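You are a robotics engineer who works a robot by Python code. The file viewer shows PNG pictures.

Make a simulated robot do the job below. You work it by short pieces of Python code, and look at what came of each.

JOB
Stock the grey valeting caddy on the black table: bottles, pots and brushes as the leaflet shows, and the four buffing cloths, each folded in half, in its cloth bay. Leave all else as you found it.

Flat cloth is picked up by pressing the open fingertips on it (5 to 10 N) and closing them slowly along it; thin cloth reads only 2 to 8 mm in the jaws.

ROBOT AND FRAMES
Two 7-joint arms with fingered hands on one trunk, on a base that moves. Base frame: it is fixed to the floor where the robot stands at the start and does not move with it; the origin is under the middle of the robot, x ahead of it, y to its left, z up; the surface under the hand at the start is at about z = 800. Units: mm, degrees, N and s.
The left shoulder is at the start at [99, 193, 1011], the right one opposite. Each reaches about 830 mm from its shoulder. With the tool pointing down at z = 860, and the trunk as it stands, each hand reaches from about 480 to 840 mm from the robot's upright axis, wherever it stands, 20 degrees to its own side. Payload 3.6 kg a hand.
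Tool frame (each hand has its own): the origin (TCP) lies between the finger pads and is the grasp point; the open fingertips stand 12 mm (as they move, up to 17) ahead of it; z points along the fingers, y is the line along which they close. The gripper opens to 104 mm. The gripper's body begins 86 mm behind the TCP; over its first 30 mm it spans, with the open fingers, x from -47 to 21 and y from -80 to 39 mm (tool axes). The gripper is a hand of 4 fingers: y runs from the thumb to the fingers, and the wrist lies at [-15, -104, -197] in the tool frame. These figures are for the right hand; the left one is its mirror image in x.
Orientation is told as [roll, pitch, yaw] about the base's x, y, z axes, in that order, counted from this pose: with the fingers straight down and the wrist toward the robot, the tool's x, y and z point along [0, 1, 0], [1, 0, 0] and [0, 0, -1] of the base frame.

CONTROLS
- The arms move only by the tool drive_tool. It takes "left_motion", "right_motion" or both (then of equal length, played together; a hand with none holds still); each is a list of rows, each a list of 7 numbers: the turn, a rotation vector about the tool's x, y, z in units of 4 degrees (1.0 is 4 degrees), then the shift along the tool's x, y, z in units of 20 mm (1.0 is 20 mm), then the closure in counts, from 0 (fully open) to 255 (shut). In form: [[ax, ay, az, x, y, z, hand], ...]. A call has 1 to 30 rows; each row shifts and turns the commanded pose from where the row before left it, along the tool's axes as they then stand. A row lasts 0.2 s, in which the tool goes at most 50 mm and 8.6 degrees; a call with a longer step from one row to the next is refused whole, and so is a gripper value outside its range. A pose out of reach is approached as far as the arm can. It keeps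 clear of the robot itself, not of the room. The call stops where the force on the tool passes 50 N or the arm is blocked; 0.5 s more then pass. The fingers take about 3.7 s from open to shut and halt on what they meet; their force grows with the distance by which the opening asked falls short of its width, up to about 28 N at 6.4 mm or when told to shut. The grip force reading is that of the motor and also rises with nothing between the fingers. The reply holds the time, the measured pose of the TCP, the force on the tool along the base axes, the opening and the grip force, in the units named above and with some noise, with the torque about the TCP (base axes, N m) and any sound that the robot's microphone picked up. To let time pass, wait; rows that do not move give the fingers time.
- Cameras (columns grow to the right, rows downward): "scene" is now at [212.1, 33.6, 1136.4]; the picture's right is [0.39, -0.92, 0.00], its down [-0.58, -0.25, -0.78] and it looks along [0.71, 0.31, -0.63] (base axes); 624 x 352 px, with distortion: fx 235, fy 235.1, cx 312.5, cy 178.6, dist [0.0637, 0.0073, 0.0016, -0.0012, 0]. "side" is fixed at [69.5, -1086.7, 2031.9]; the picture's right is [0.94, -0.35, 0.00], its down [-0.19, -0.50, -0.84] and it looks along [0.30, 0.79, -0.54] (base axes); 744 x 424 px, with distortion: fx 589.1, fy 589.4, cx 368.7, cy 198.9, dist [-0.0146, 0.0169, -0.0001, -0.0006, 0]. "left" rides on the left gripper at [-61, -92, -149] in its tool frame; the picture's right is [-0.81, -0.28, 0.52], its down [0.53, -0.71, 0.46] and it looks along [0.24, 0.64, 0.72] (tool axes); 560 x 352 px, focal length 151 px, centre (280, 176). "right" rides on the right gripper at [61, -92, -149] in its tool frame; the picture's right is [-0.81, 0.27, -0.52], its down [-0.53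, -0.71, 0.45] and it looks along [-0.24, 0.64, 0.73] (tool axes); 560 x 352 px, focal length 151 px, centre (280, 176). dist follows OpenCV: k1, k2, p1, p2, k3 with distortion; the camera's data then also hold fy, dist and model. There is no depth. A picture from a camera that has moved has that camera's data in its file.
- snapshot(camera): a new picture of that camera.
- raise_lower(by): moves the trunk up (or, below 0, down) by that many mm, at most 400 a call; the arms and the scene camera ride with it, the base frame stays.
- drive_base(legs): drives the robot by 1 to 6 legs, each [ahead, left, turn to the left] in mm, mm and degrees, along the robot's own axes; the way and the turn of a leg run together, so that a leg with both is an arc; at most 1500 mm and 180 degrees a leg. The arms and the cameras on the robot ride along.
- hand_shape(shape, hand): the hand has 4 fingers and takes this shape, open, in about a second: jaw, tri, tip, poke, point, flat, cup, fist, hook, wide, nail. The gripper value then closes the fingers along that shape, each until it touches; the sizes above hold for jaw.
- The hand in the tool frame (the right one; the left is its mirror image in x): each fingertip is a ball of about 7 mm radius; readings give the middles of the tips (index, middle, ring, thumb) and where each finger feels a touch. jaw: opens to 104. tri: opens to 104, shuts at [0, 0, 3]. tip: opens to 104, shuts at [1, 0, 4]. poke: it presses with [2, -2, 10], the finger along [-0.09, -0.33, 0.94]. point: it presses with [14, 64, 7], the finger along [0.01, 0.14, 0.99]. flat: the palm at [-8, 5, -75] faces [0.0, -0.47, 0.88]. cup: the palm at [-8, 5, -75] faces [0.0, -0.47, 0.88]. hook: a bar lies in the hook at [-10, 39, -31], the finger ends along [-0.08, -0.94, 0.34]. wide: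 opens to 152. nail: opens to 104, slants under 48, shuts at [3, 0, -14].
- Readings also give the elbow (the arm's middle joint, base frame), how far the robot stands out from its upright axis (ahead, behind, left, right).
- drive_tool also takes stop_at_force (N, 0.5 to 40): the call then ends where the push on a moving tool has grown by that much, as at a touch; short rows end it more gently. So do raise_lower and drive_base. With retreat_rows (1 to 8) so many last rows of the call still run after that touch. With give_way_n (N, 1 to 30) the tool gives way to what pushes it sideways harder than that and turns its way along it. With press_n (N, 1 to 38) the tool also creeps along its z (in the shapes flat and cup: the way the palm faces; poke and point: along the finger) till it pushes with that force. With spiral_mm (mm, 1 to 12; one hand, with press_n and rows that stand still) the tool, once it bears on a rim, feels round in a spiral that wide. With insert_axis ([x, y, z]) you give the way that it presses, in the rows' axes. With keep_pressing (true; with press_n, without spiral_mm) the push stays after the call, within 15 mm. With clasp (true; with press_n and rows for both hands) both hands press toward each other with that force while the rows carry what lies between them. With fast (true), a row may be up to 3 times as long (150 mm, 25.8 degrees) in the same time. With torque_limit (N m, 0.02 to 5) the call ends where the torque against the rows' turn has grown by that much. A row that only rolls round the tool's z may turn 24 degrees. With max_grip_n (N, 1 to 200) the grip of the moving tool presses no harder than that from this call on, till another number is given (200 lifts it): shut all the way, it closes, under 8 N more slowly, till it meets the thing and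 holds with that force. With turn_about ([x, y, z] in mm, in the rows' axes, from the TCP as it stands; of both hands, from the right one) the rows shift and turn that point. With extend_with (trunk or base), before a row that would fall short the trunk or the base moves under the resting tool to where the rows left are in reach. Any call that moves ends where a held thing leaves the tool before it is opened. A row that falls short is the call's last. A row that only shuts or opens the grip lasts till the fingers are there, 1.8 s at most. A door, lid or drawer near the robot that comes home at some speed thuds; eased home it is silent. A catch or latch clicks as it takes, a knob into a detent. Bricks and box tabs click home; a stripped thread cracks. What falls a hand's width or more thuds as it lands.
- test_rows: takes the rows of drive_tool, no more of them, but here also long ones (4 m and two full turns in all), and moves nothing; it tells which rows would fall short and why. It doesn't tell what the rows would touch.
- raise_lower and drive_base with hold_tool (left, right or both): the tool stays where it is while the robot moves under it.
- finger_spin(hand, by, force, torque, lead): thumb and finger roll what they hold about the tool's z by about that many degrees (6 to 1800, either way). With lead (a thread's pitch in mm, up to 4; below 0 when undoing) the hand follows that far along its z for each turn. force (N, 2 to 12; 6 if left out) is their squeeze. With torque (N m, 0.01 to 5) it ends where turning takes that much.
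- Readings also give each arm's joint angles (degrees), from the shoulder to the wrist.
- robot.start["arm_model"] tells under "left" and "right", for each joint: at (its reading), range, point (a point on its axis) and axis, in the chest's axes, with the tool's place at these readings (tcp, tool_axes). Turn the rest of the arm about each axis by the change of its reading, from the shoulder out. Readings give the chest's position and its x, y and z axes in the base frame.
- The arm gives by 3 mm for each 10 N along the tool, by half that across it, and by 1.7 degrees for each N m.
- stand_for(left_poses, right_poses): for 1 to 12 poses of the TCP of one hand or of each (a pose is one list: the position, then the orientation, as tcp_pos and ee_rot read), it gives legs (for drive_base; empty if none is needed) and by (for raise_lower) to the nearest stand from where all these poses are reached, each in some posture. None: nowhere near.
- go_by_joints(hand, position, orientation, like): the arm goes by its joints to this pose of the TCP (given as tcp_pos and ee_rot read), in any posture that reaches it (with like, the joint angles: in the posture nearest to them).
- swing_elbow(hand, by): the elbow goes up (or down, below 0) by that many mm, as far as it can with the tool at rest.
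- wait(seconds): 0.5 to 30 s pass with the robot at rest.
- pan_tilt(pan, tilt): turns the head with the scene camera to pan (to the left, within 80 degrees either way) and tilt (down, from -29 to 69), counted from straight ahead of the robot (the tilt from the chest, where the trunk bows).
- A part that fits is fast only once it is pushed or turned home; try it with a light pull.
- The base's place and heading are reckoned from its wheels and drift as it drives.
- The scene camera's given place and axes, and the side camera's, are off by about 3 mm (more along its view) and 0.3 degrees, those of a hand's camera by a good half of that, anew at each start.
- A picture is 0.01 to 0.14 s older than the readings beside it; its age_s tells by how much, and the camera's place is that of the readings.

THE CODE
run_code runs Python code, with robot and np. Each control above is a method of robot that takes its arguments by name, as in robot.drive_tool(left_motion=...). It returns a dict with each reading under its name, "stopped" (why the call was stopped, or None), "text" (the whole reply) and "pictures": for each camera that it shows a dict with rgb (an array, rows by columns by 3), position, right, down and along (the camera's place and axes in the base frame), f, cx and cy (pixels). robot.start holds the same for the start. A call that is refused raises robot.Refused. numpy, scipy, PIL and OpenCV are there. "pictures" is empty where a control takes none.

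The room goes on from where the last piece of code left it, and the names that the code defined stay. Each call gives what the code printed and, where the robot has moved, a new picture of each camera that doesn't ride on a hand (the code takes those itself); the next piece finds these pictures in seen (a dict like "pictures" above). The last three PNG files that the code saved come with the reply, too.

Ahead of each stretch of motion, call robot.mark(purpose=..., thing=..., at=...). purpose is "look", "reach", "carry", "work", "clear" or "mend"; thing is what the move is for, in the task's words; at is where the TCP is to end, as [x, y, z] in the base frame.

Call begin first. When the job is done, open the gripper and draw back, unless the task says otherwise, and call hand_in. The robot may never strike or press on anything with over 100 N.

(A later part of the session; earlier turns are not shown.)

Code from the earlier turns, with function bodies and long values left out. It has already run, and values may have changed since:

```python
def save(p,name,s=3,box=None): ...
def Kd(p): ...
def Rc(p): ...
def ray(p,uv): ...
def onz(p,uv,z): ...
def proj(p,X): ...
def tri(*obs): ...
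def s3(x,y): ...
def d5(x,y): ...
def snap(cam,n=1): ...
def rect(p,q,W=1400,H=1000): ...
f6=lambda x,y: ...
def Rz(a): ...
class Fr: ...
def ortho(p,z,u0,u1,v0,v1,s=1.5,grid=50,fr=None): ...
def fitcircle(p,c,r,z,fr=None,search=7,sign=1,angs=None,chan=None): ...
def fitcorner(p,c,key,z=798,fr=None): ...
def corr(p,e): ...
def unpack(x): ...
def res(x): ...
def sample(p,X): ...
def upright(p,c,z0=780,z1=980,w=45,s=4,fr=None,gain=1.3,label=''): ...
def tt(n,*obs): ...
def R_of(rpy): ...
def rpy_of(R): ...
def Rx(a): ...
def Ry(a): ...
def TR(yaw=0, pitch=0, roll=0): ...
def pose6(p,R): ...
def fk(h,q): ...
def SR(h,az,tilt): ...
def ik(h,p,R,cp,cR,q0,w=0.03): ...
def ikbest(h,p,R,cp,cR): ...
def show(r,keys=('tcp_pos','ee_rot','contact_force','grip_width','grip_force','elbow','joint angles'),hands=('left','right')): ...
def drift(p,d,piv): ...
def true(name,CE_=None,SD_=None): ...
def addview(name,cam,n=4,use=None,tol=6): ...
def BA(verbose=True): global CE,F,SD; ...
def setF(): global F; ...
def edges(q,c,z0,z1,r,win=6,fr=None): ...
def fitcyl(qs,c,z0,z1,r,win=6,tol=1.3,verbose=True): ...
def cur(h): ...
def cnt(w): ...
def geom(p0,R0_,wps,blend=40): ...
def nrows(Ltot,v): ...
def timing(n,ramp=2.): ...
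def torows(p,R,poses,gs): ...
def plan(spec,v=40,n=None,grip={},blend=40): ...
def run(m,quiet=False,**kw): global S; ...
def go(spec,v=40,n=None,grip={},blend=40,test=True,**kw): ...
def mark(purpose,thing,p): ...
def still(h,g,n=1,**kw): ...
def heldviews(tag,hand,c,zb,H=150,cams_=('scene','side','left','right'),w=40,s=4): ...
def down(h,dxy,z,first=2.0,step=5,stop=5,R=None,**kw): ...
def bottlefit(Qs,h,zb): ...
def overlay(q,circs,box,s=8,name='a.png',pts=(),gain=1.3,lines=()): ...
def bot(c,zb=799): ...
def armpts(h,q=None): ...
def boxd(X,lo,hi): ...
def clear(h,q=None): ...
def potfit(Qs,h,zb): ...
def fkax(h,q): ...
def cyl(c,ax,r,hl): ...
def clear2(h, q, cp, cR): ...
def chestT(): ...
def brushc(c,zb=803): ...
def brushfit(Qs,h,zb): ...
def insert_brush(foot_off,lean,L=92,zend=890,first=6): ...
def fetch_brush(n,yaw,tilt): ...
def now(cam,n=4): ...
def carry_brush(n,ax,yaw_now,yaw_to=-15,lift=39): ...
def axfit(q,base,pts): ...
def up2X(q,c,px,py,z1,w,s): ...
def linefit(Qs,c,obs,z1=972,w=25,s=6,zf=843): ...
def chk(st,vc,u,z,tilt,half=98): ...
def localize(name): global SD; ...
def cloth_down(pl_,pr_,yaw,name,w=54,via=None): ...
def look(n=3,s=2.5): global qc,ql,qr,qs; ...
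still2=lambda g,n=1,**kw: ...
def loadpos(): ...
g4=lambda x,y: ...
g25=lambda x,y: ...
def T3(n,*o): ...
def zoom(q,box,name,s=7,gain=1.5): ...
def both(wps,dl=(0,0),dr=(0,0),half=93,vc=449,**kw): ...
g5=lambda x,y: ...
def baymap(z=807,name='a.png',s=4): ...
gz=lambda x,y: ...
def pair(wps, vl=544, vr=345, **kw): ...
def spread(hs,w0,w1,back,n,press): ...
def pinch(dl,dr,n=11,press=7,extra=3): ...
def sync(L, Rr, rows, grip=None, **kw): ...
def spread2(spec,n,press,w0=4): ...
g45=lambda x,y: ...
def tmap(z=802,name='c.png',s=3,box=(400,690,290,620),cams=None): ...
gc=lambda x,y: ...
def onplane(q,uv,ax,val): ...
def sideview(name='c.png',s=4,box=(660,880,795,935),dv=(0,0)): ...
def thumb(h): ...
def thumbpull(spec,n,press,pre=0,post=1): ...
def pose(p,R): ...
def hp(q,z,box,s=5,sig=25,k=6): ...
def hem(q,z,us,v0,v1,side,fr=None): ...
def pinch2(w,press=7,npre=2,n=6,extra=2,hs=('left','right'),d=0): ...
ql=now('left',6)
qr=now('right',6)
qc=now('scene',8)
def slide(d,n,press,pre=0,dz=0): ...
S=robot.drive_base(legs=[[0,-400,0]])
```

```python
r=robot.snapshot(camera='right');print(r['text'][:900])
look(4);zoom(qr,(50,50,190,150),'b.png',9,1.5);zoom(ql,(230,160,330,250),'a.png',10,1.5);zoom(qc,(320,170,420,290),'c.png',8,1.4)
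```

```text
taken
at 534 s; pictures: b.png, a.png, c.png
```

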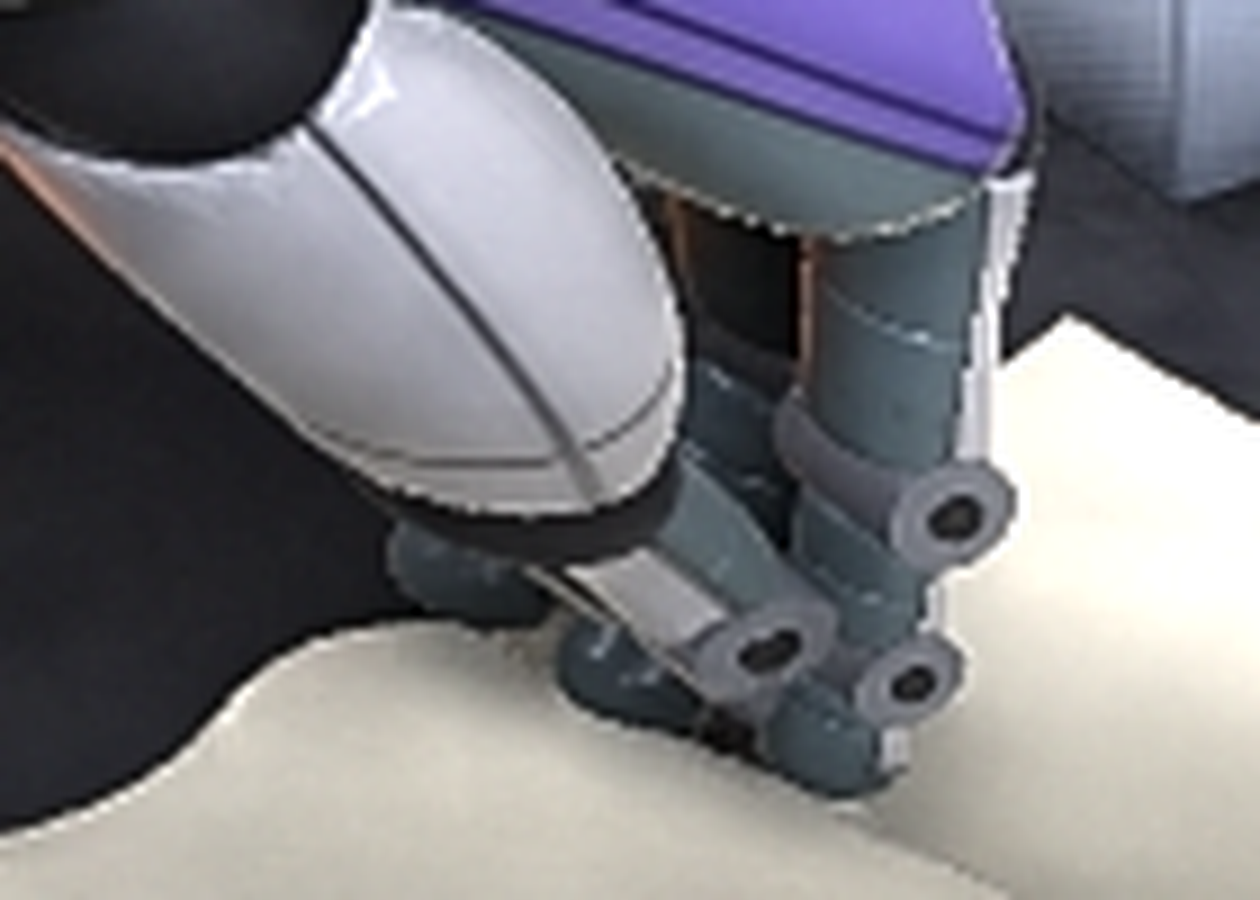

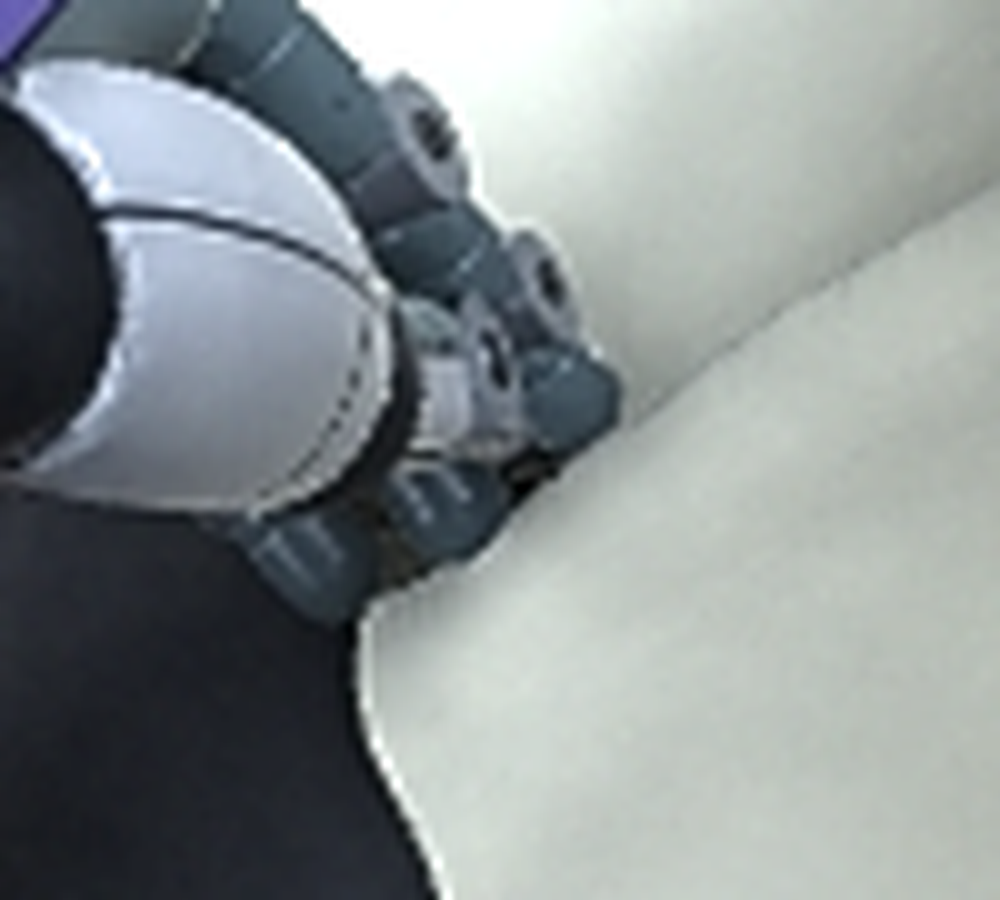

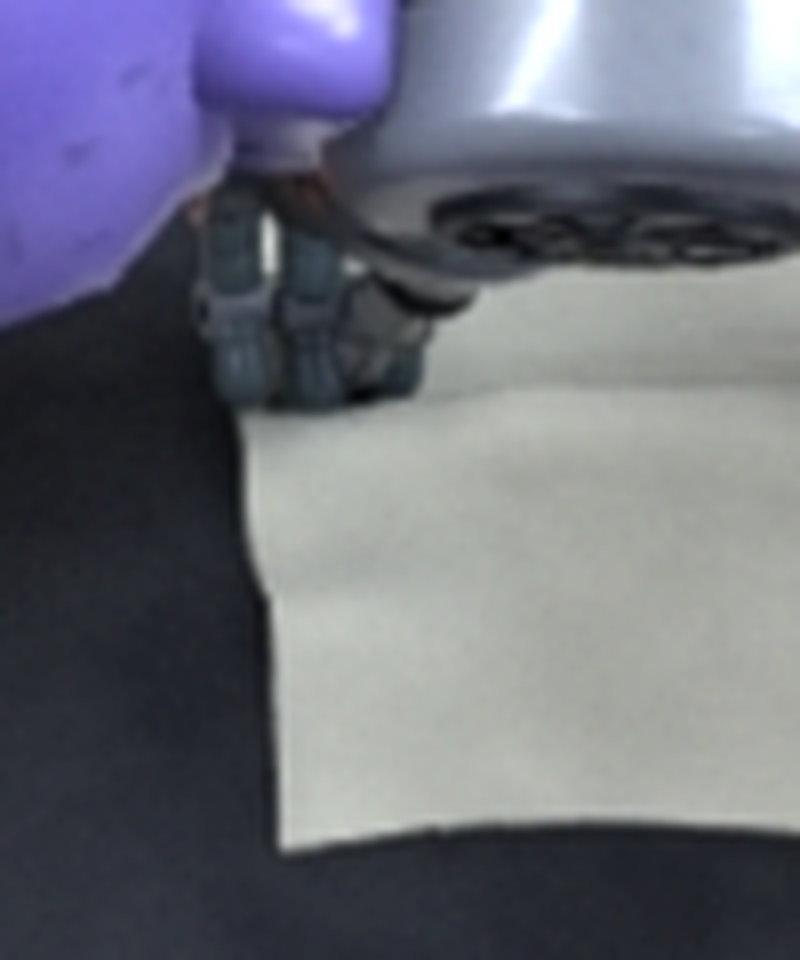

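```python
S=r if 'left_tcp_pos' in r else S
mark('mend','white buffing cloth',(517,-41,832))
run({'left_motion':[[0,0,0,0,0,-.35,255.],[0,0,0,0,0,-.35,255.],[0,0,0,0,0,-.2,255.]]})
look(3);tmap(801,'c.png',2.6,box=(360,670,-280,20));print(S['left_fingertips'])
```

```text
t 535.7 stopped: None
  left T [518.3 -41.2 830.1] rpy [-0.2 -0.3 -0. ] F [-0.7 -0.2  0.3] w 0.0 g 13.3 elb [ 418.  264. 1014.] q [127.   8. -87. 105.  53. -96.  94.]
    left joints allow a turn about the tool's z of : [180.0, -90.0]
[[-8.1, 6.7, 4.7], [11.3, 0.0, 3.8], [28.8, 1.0, 0.0], [1.1, 7.2, 1.7]]
at 536 s; pictures: scene, side, a.png, b.png, c.png
```

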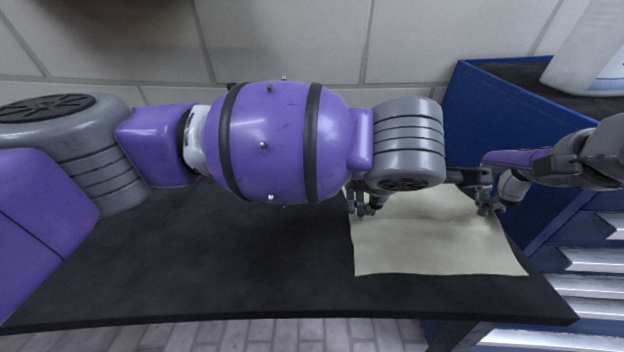

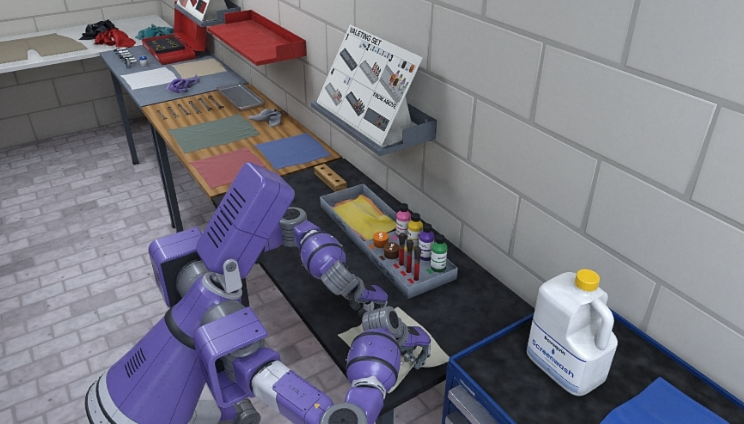

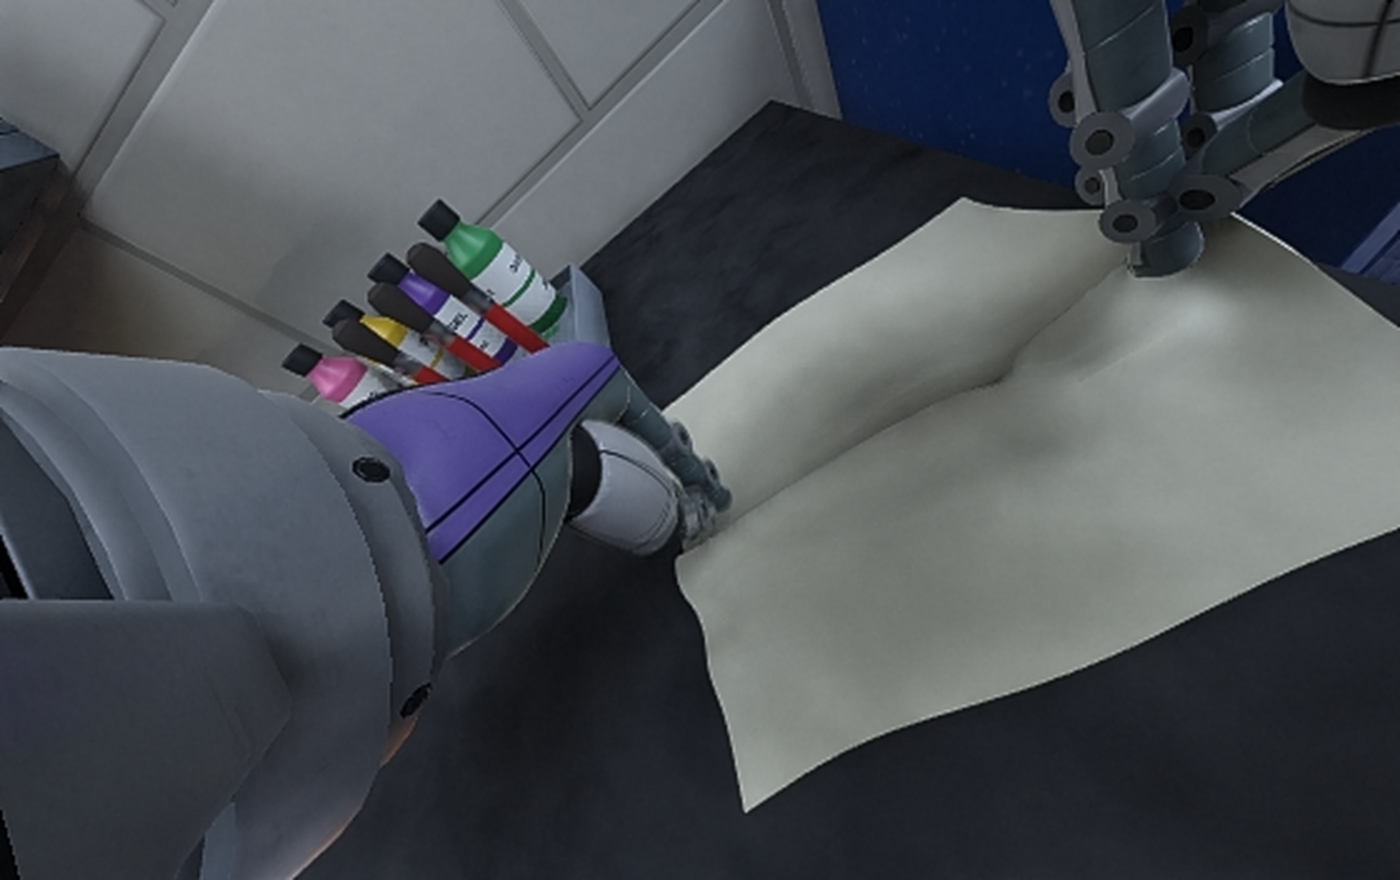

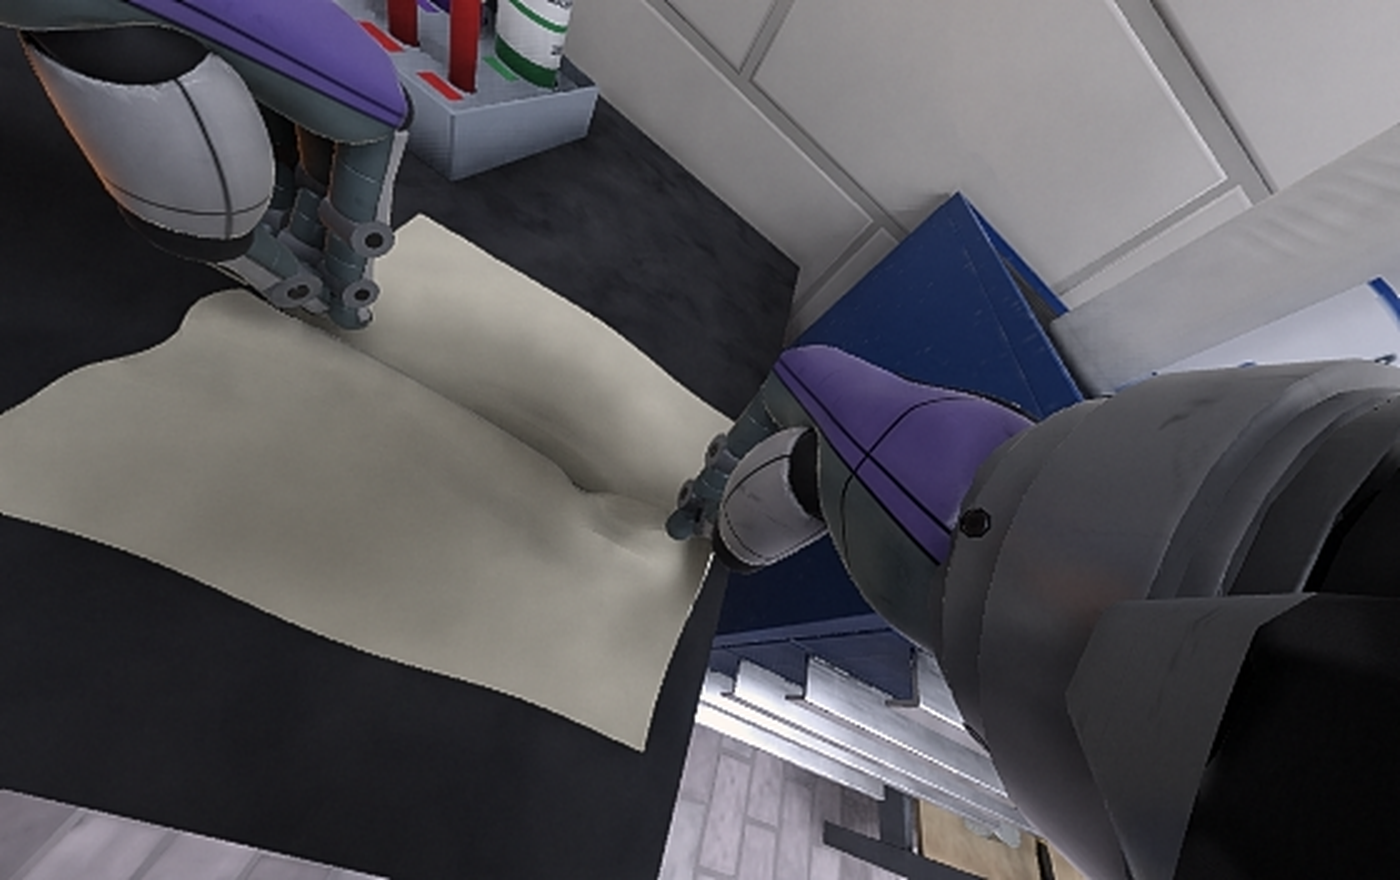

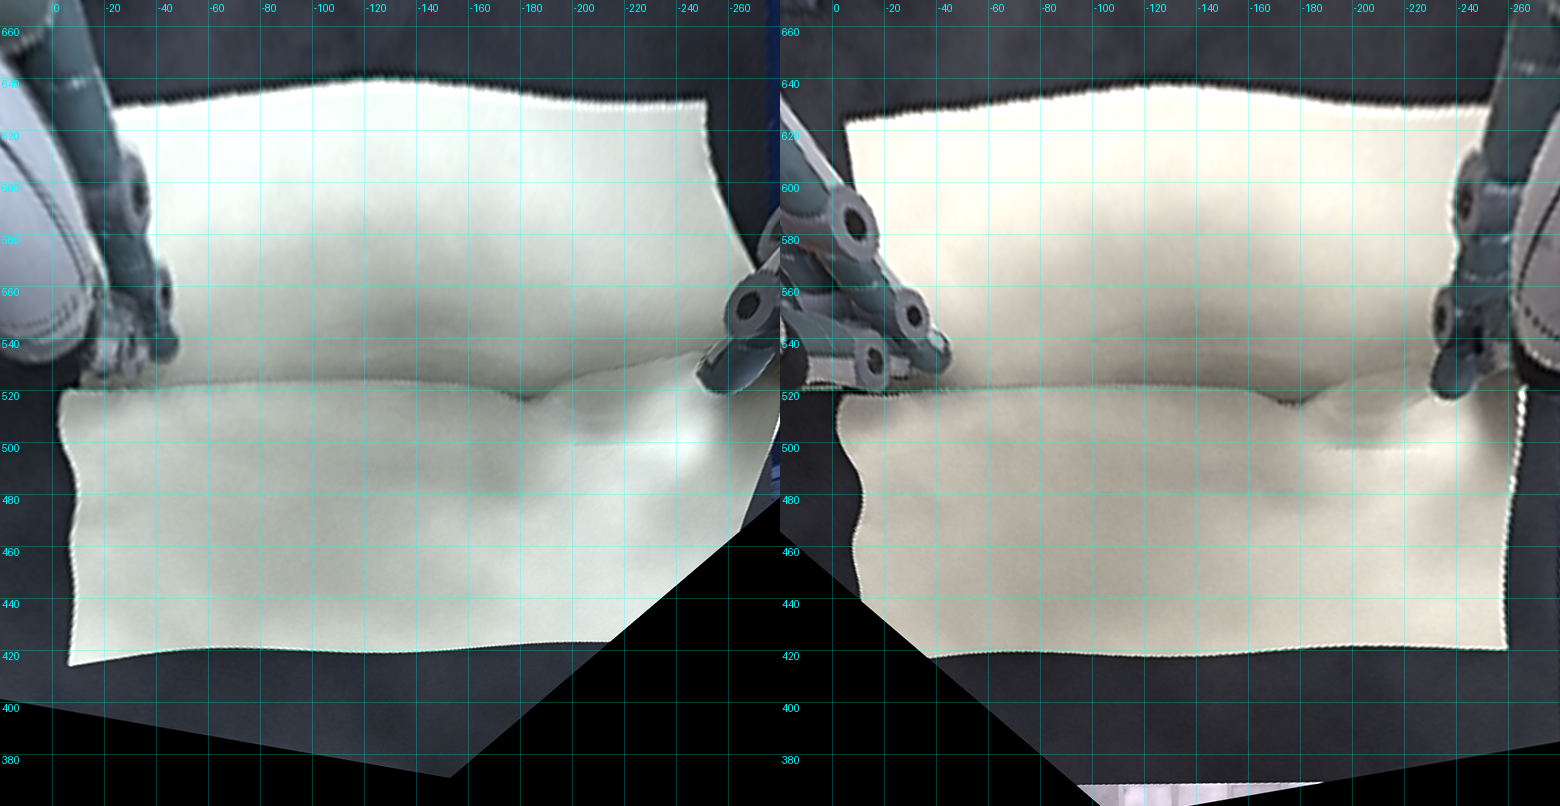

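```python
mark('mend','white buffing cloth',(514,-39,812))
go({'left':[((516,-40,829),TR(0,0),0)]},n=5,grip={'left':cnt(38)},quiet=True)
print(S['left_fingertips'],S['left_grip_width'])
if S['left_grip_width']>30:
    go({'left':[((514,-39,815),TR(0,0),0)]},n=3,grip={'left':cnt(38)})
    look(3);tmap(801,'c.png',2.6,box=(360,670,-280,20));zoom(qr,(50,70,190,170),'b.png',9,1.5)
    print(S['left_fingertips'])
```

```text
[[-6.3, 25.5, 4.0], [11.5, 25.9, 3.7], [27.9, 26.9, 0.8], [0.2, -27.7, 3.0]] 37.1
t 539.6 stopped: None
  left T [514.  -39.1 814.8] rpy [ 0.2  0.2 -0.1] F [-0.9 -0.2  0.3] w 37.1 g 0.0 elb [ 417.  265. 1005.] q [125.   8. -88. 106.  52. -96.  95.]
    left joints allow a turn about the tool's z of : [180.0, -90.0]
[[-6.3, 25.5, 4.0], [11.5, 25.9, 3.7], [27.9, 26.9, 0.8], [0.2, -27.7, 3.0]]
at 540 s; pictures: scene, side, a.png, c.png, b.png
```

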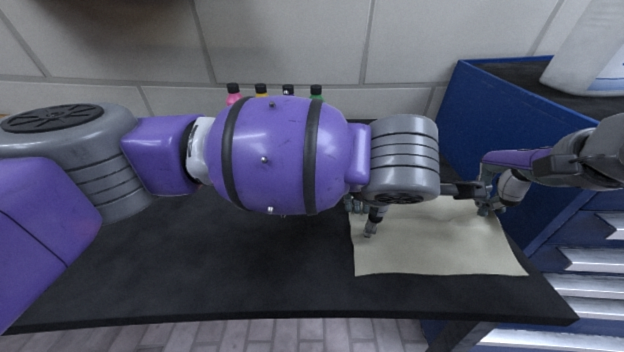

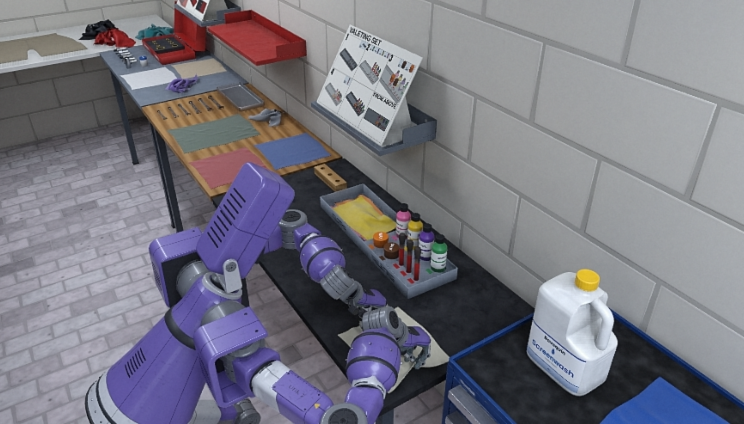

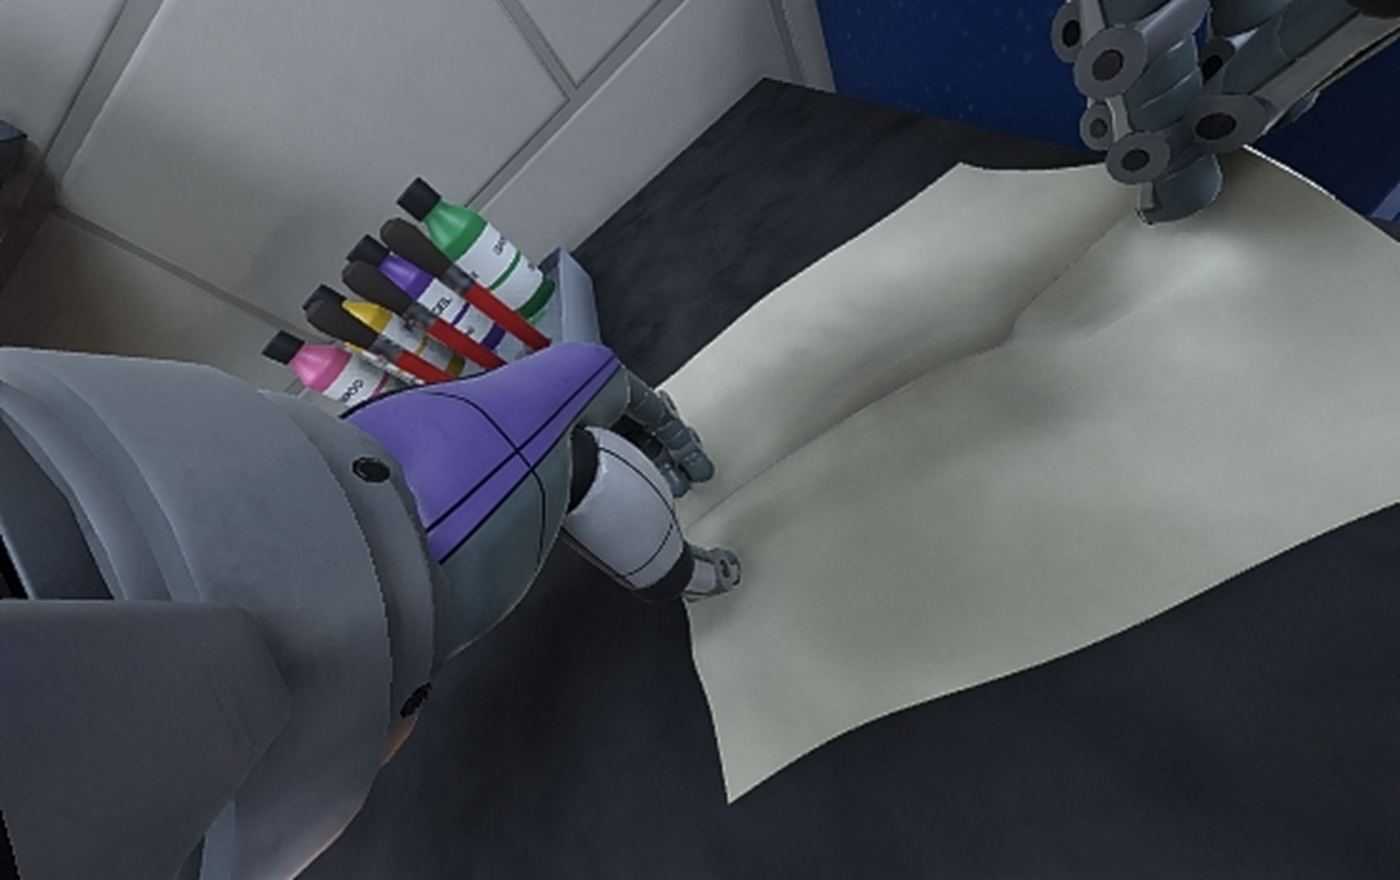

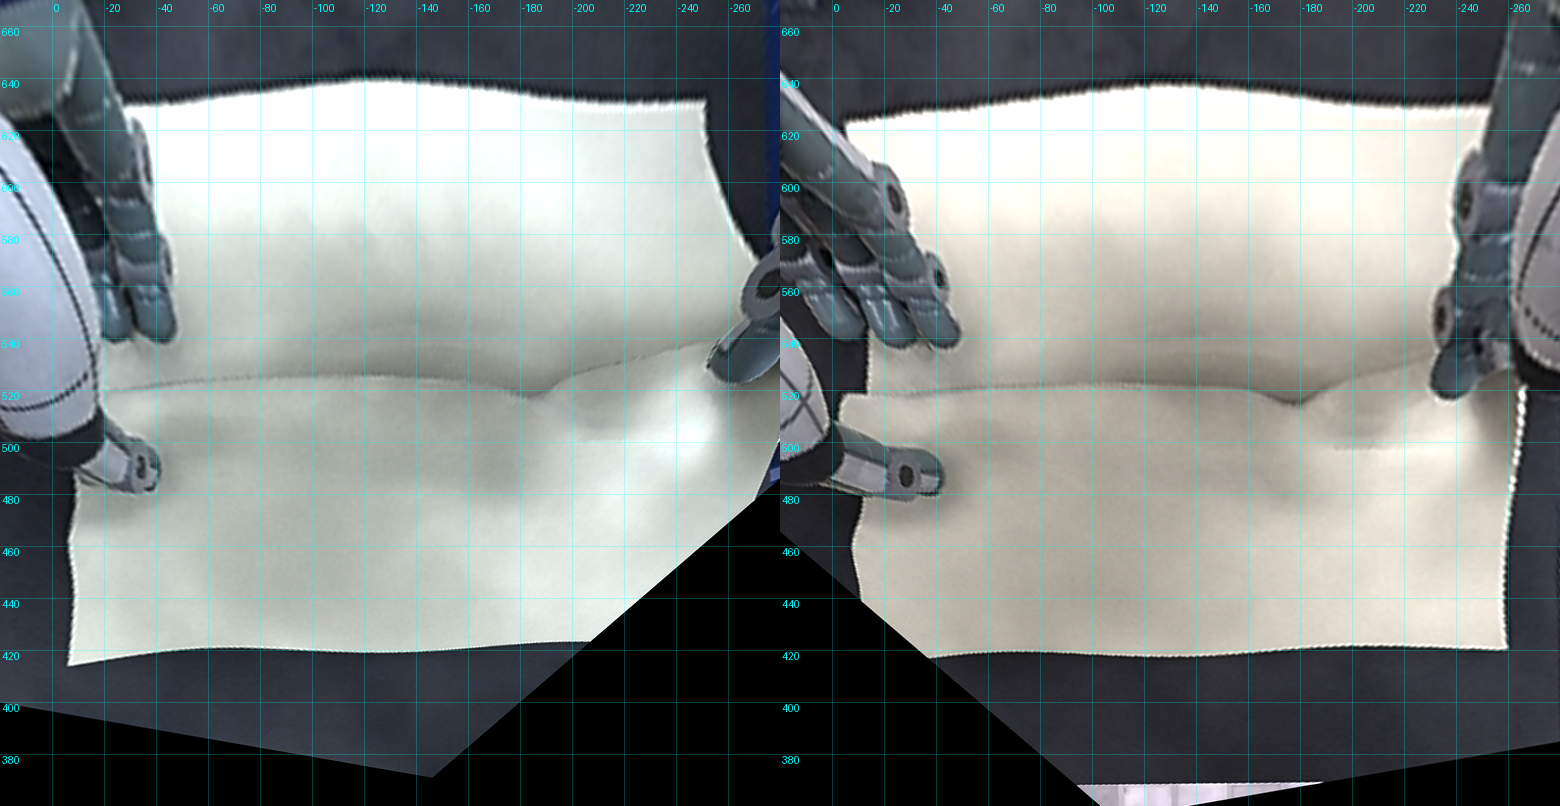

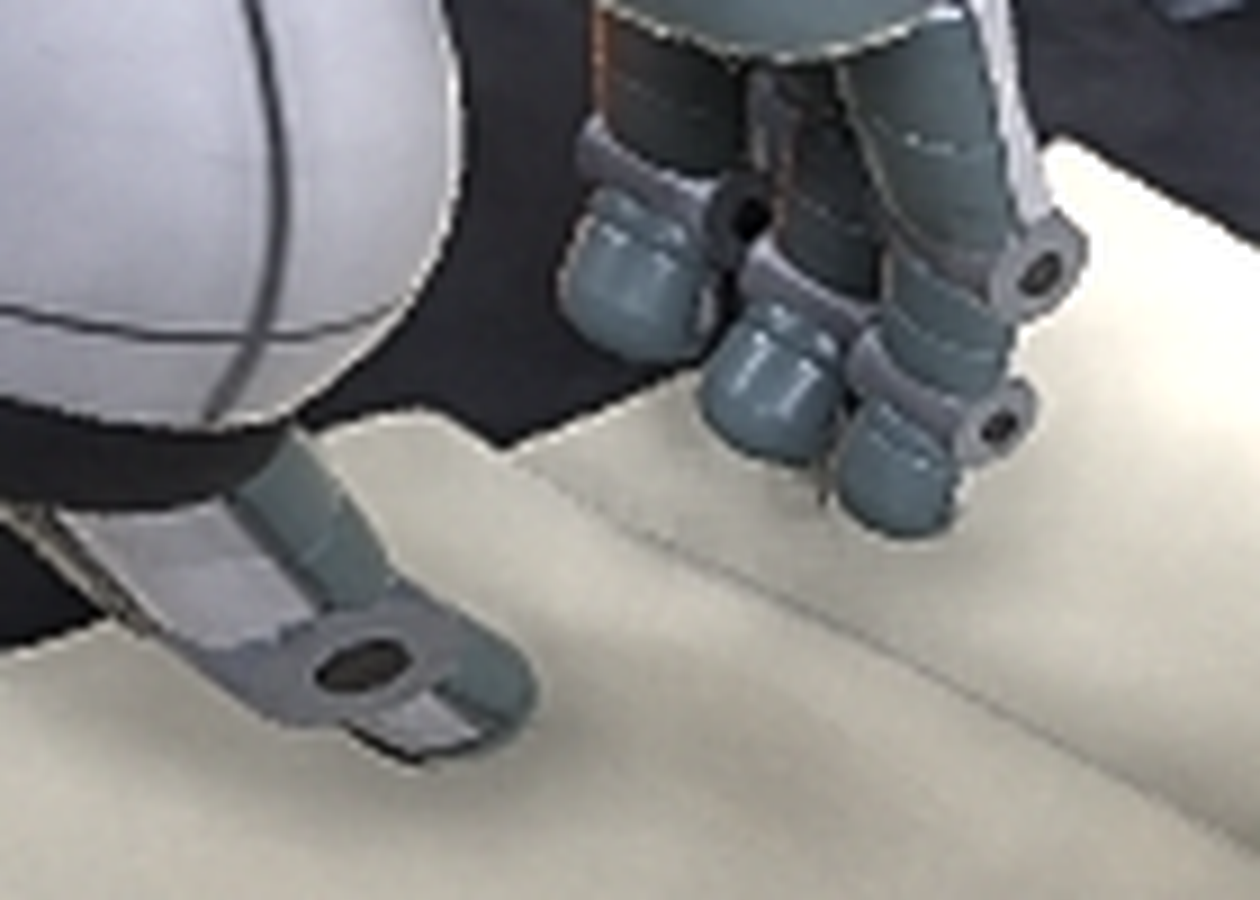

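```python
mark('mend','white buffing cloth',(514,-39,811))
pinch2(38,press=7,npre=3,n=6,extra=3,hs=('left',))
look(3);tmap(801,'c.png',2.6,box=(360,670,-280,20));zoom(qr,(50,70,190,170),'b.png',9,1.5)
```

```text
t 544.4 stopped: None
  left T [514.8 -38.3 811.9] rpy [ 0.  -0.5 -0. ] F [0.  0.2 6.6] w 8.1 g 27.7 elb [ 417.  266. 1002.] q [125.   8. -89. 106.  51. -96.  95.]
    left_mean force : [-0.67, -0.33, 5.56]
    right_mean force : [-0.11, -0.28, -0.26]
    left joints allow a turn about the tool's z of : [180.0, -90.0]
[[-5.6, 14.0, 2.4], [10.4, 10.8, 1.6], [26.5, 11.7, -0.1], [-0.8, 8.6, -1.5]] [[5.3, -9.5, -0.7], [-11.9, 11.3, 4.1], [-28.3, -0.3, -0.1], [-3.9, 4.1, -4.1]]
at 544 s; pictures: scene, side, a.png, c.png, b.png
```

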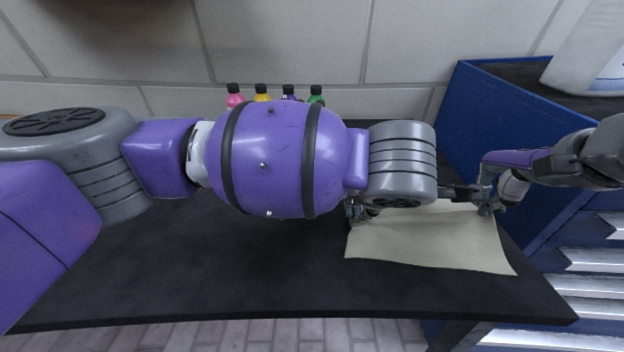

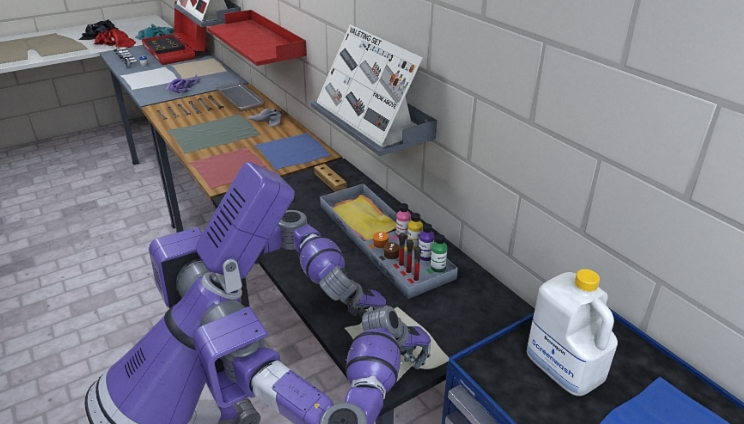

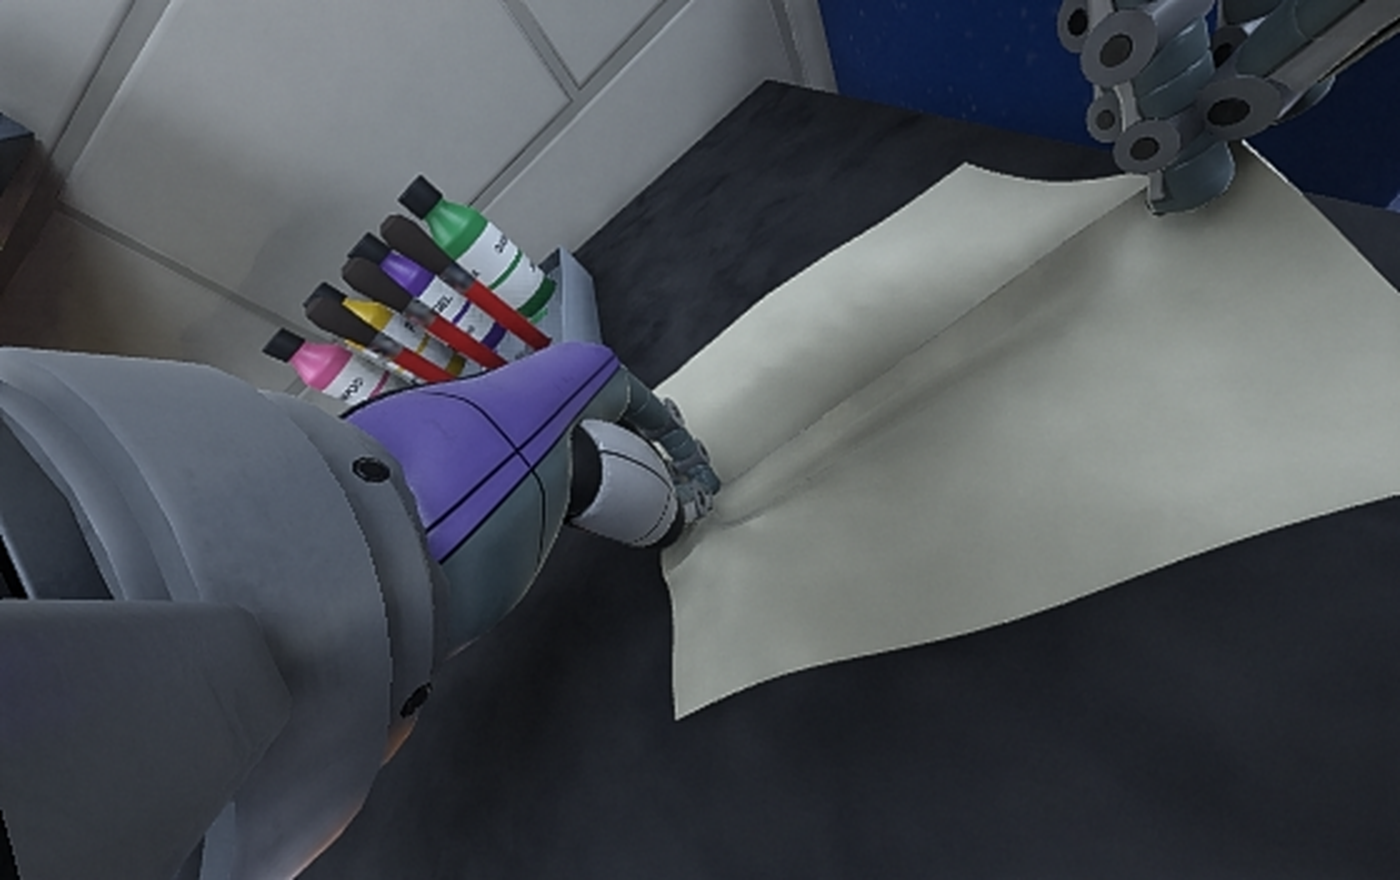

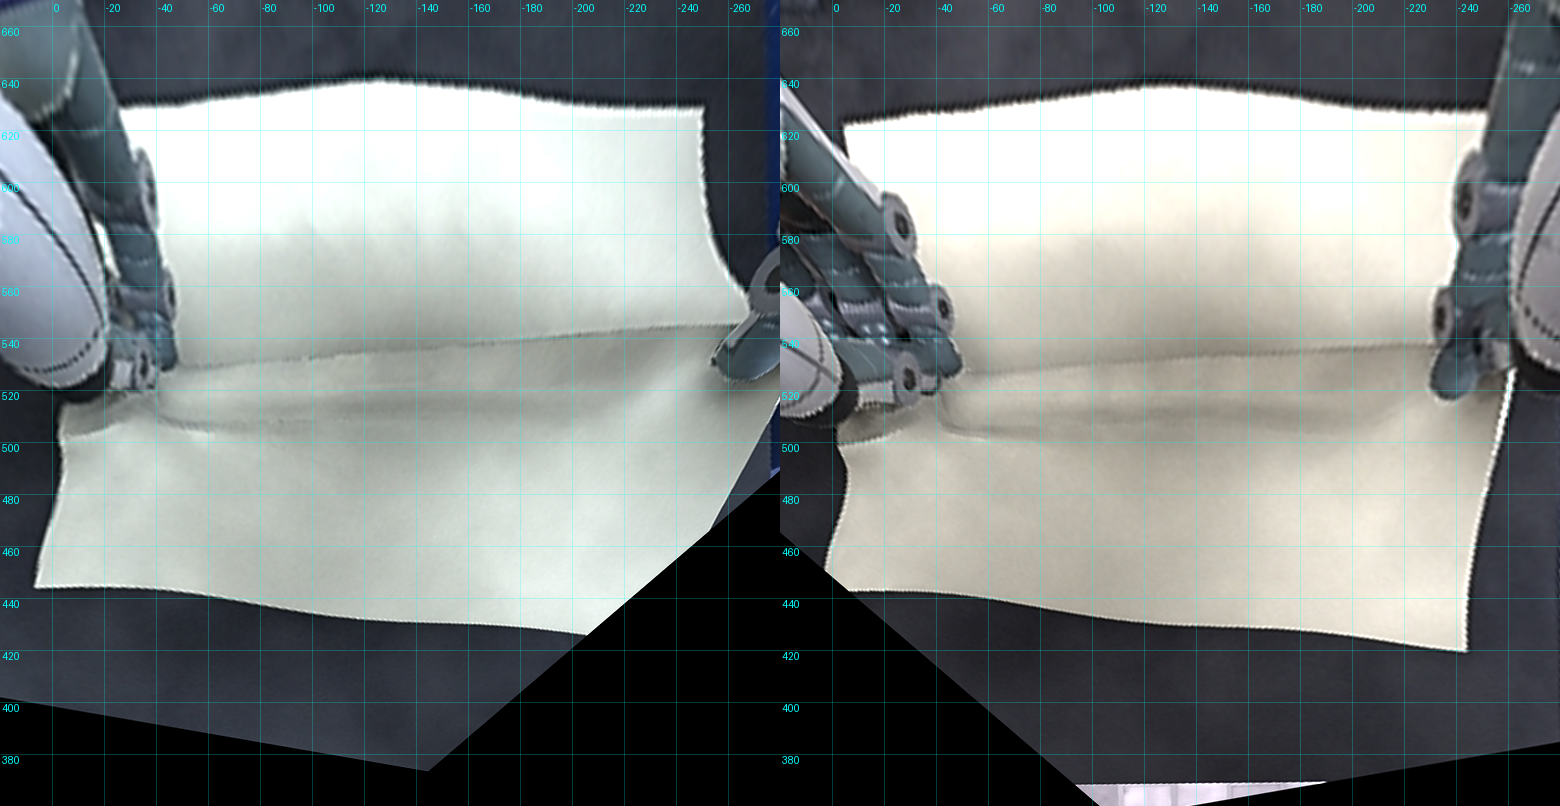

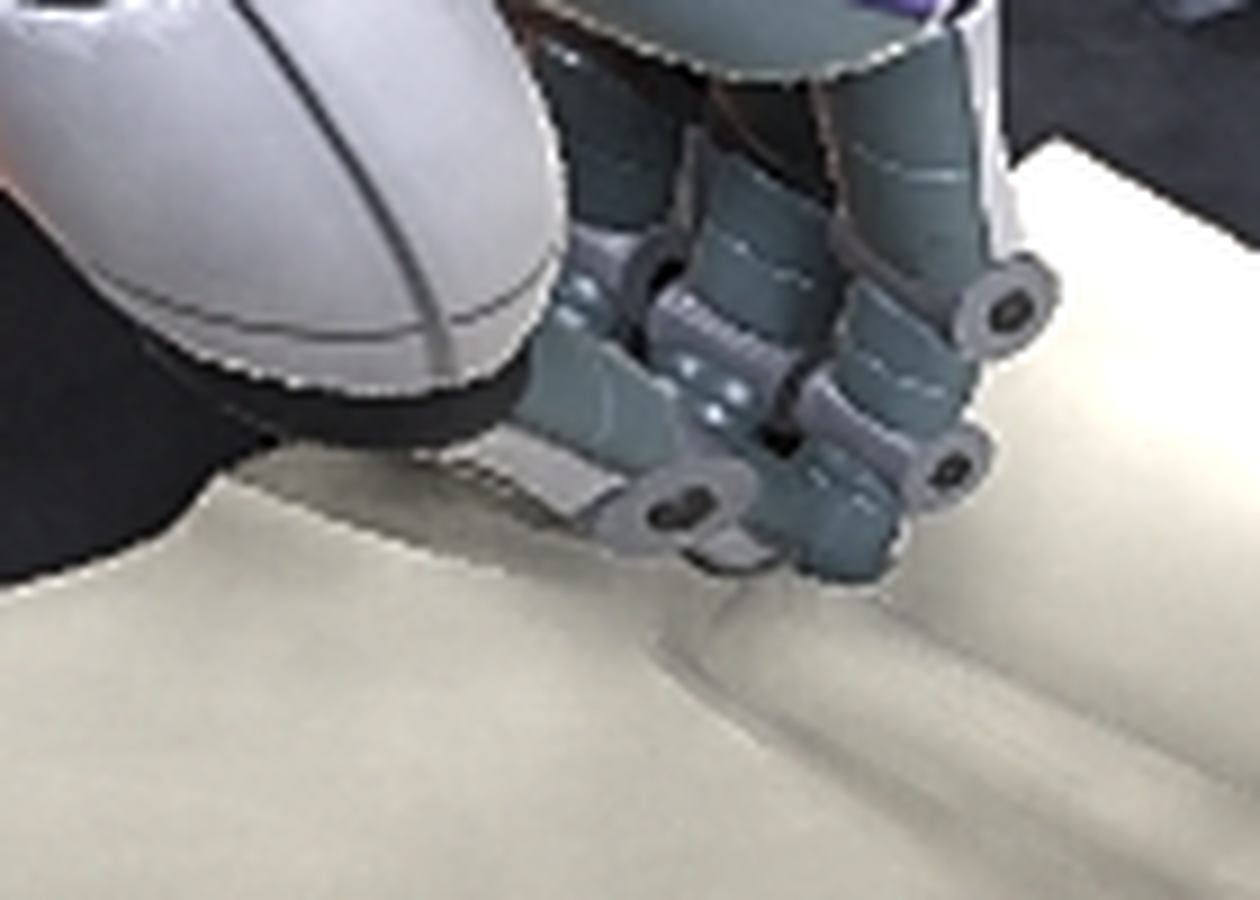

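```python
mark('carry','white buffing cloth',(560,-38,985))
sync([((516,-38,830),0),((520,-38,880),0),((560,-38,985),0)],[((513,-225,852),0),((522,-225,882),0),((560,-225,985),0)],[3,3,6],grip={'left':255.,'right':255.})
print(S['left_fingertips'],S['right_fingertips'])
look(4);save(qc,'c.png',2.2)
```

```text
t 547.2 stopped: None
  left T [560.4 -38.9 981.4] rpy [ 0.1  0.5 -0.1] F [-0.9 -0.4  0.1] w 7.5 g 27.4 elb [ 405.  251. 1103.] q [142.   5. -78.  87.  68. -98.  78.]
  right T [ 559.7 -224.8  984.8] rpy [-0.1  0.1  0.2] F [-0.1  0.2 -0.6] w 0.0 g 27.9 elb [ 254. -409. 1061.] q [ 141.   66.  -76.  108. -101.   86. -138.]
    left joints allow a turn about the tool's z of : [130.0, -70.0]
    right joints allow a turn about the tool's z of : [130.0, -20.0]
[[-7.0, 14.2, 1.9], [11.2, 12.1, 1.9], [26.5, 11.7, -0.1], [0.3, 9.2, -3.4]] [[5.3, -9.5, -0.7], [-11.9, 11.3, 4.1], [-28.3, -0.3, -0.1], [-3.9, 4.1, -4.1]]
at 549 s; pictures: scene, side, a.png, b.png, c.png
```

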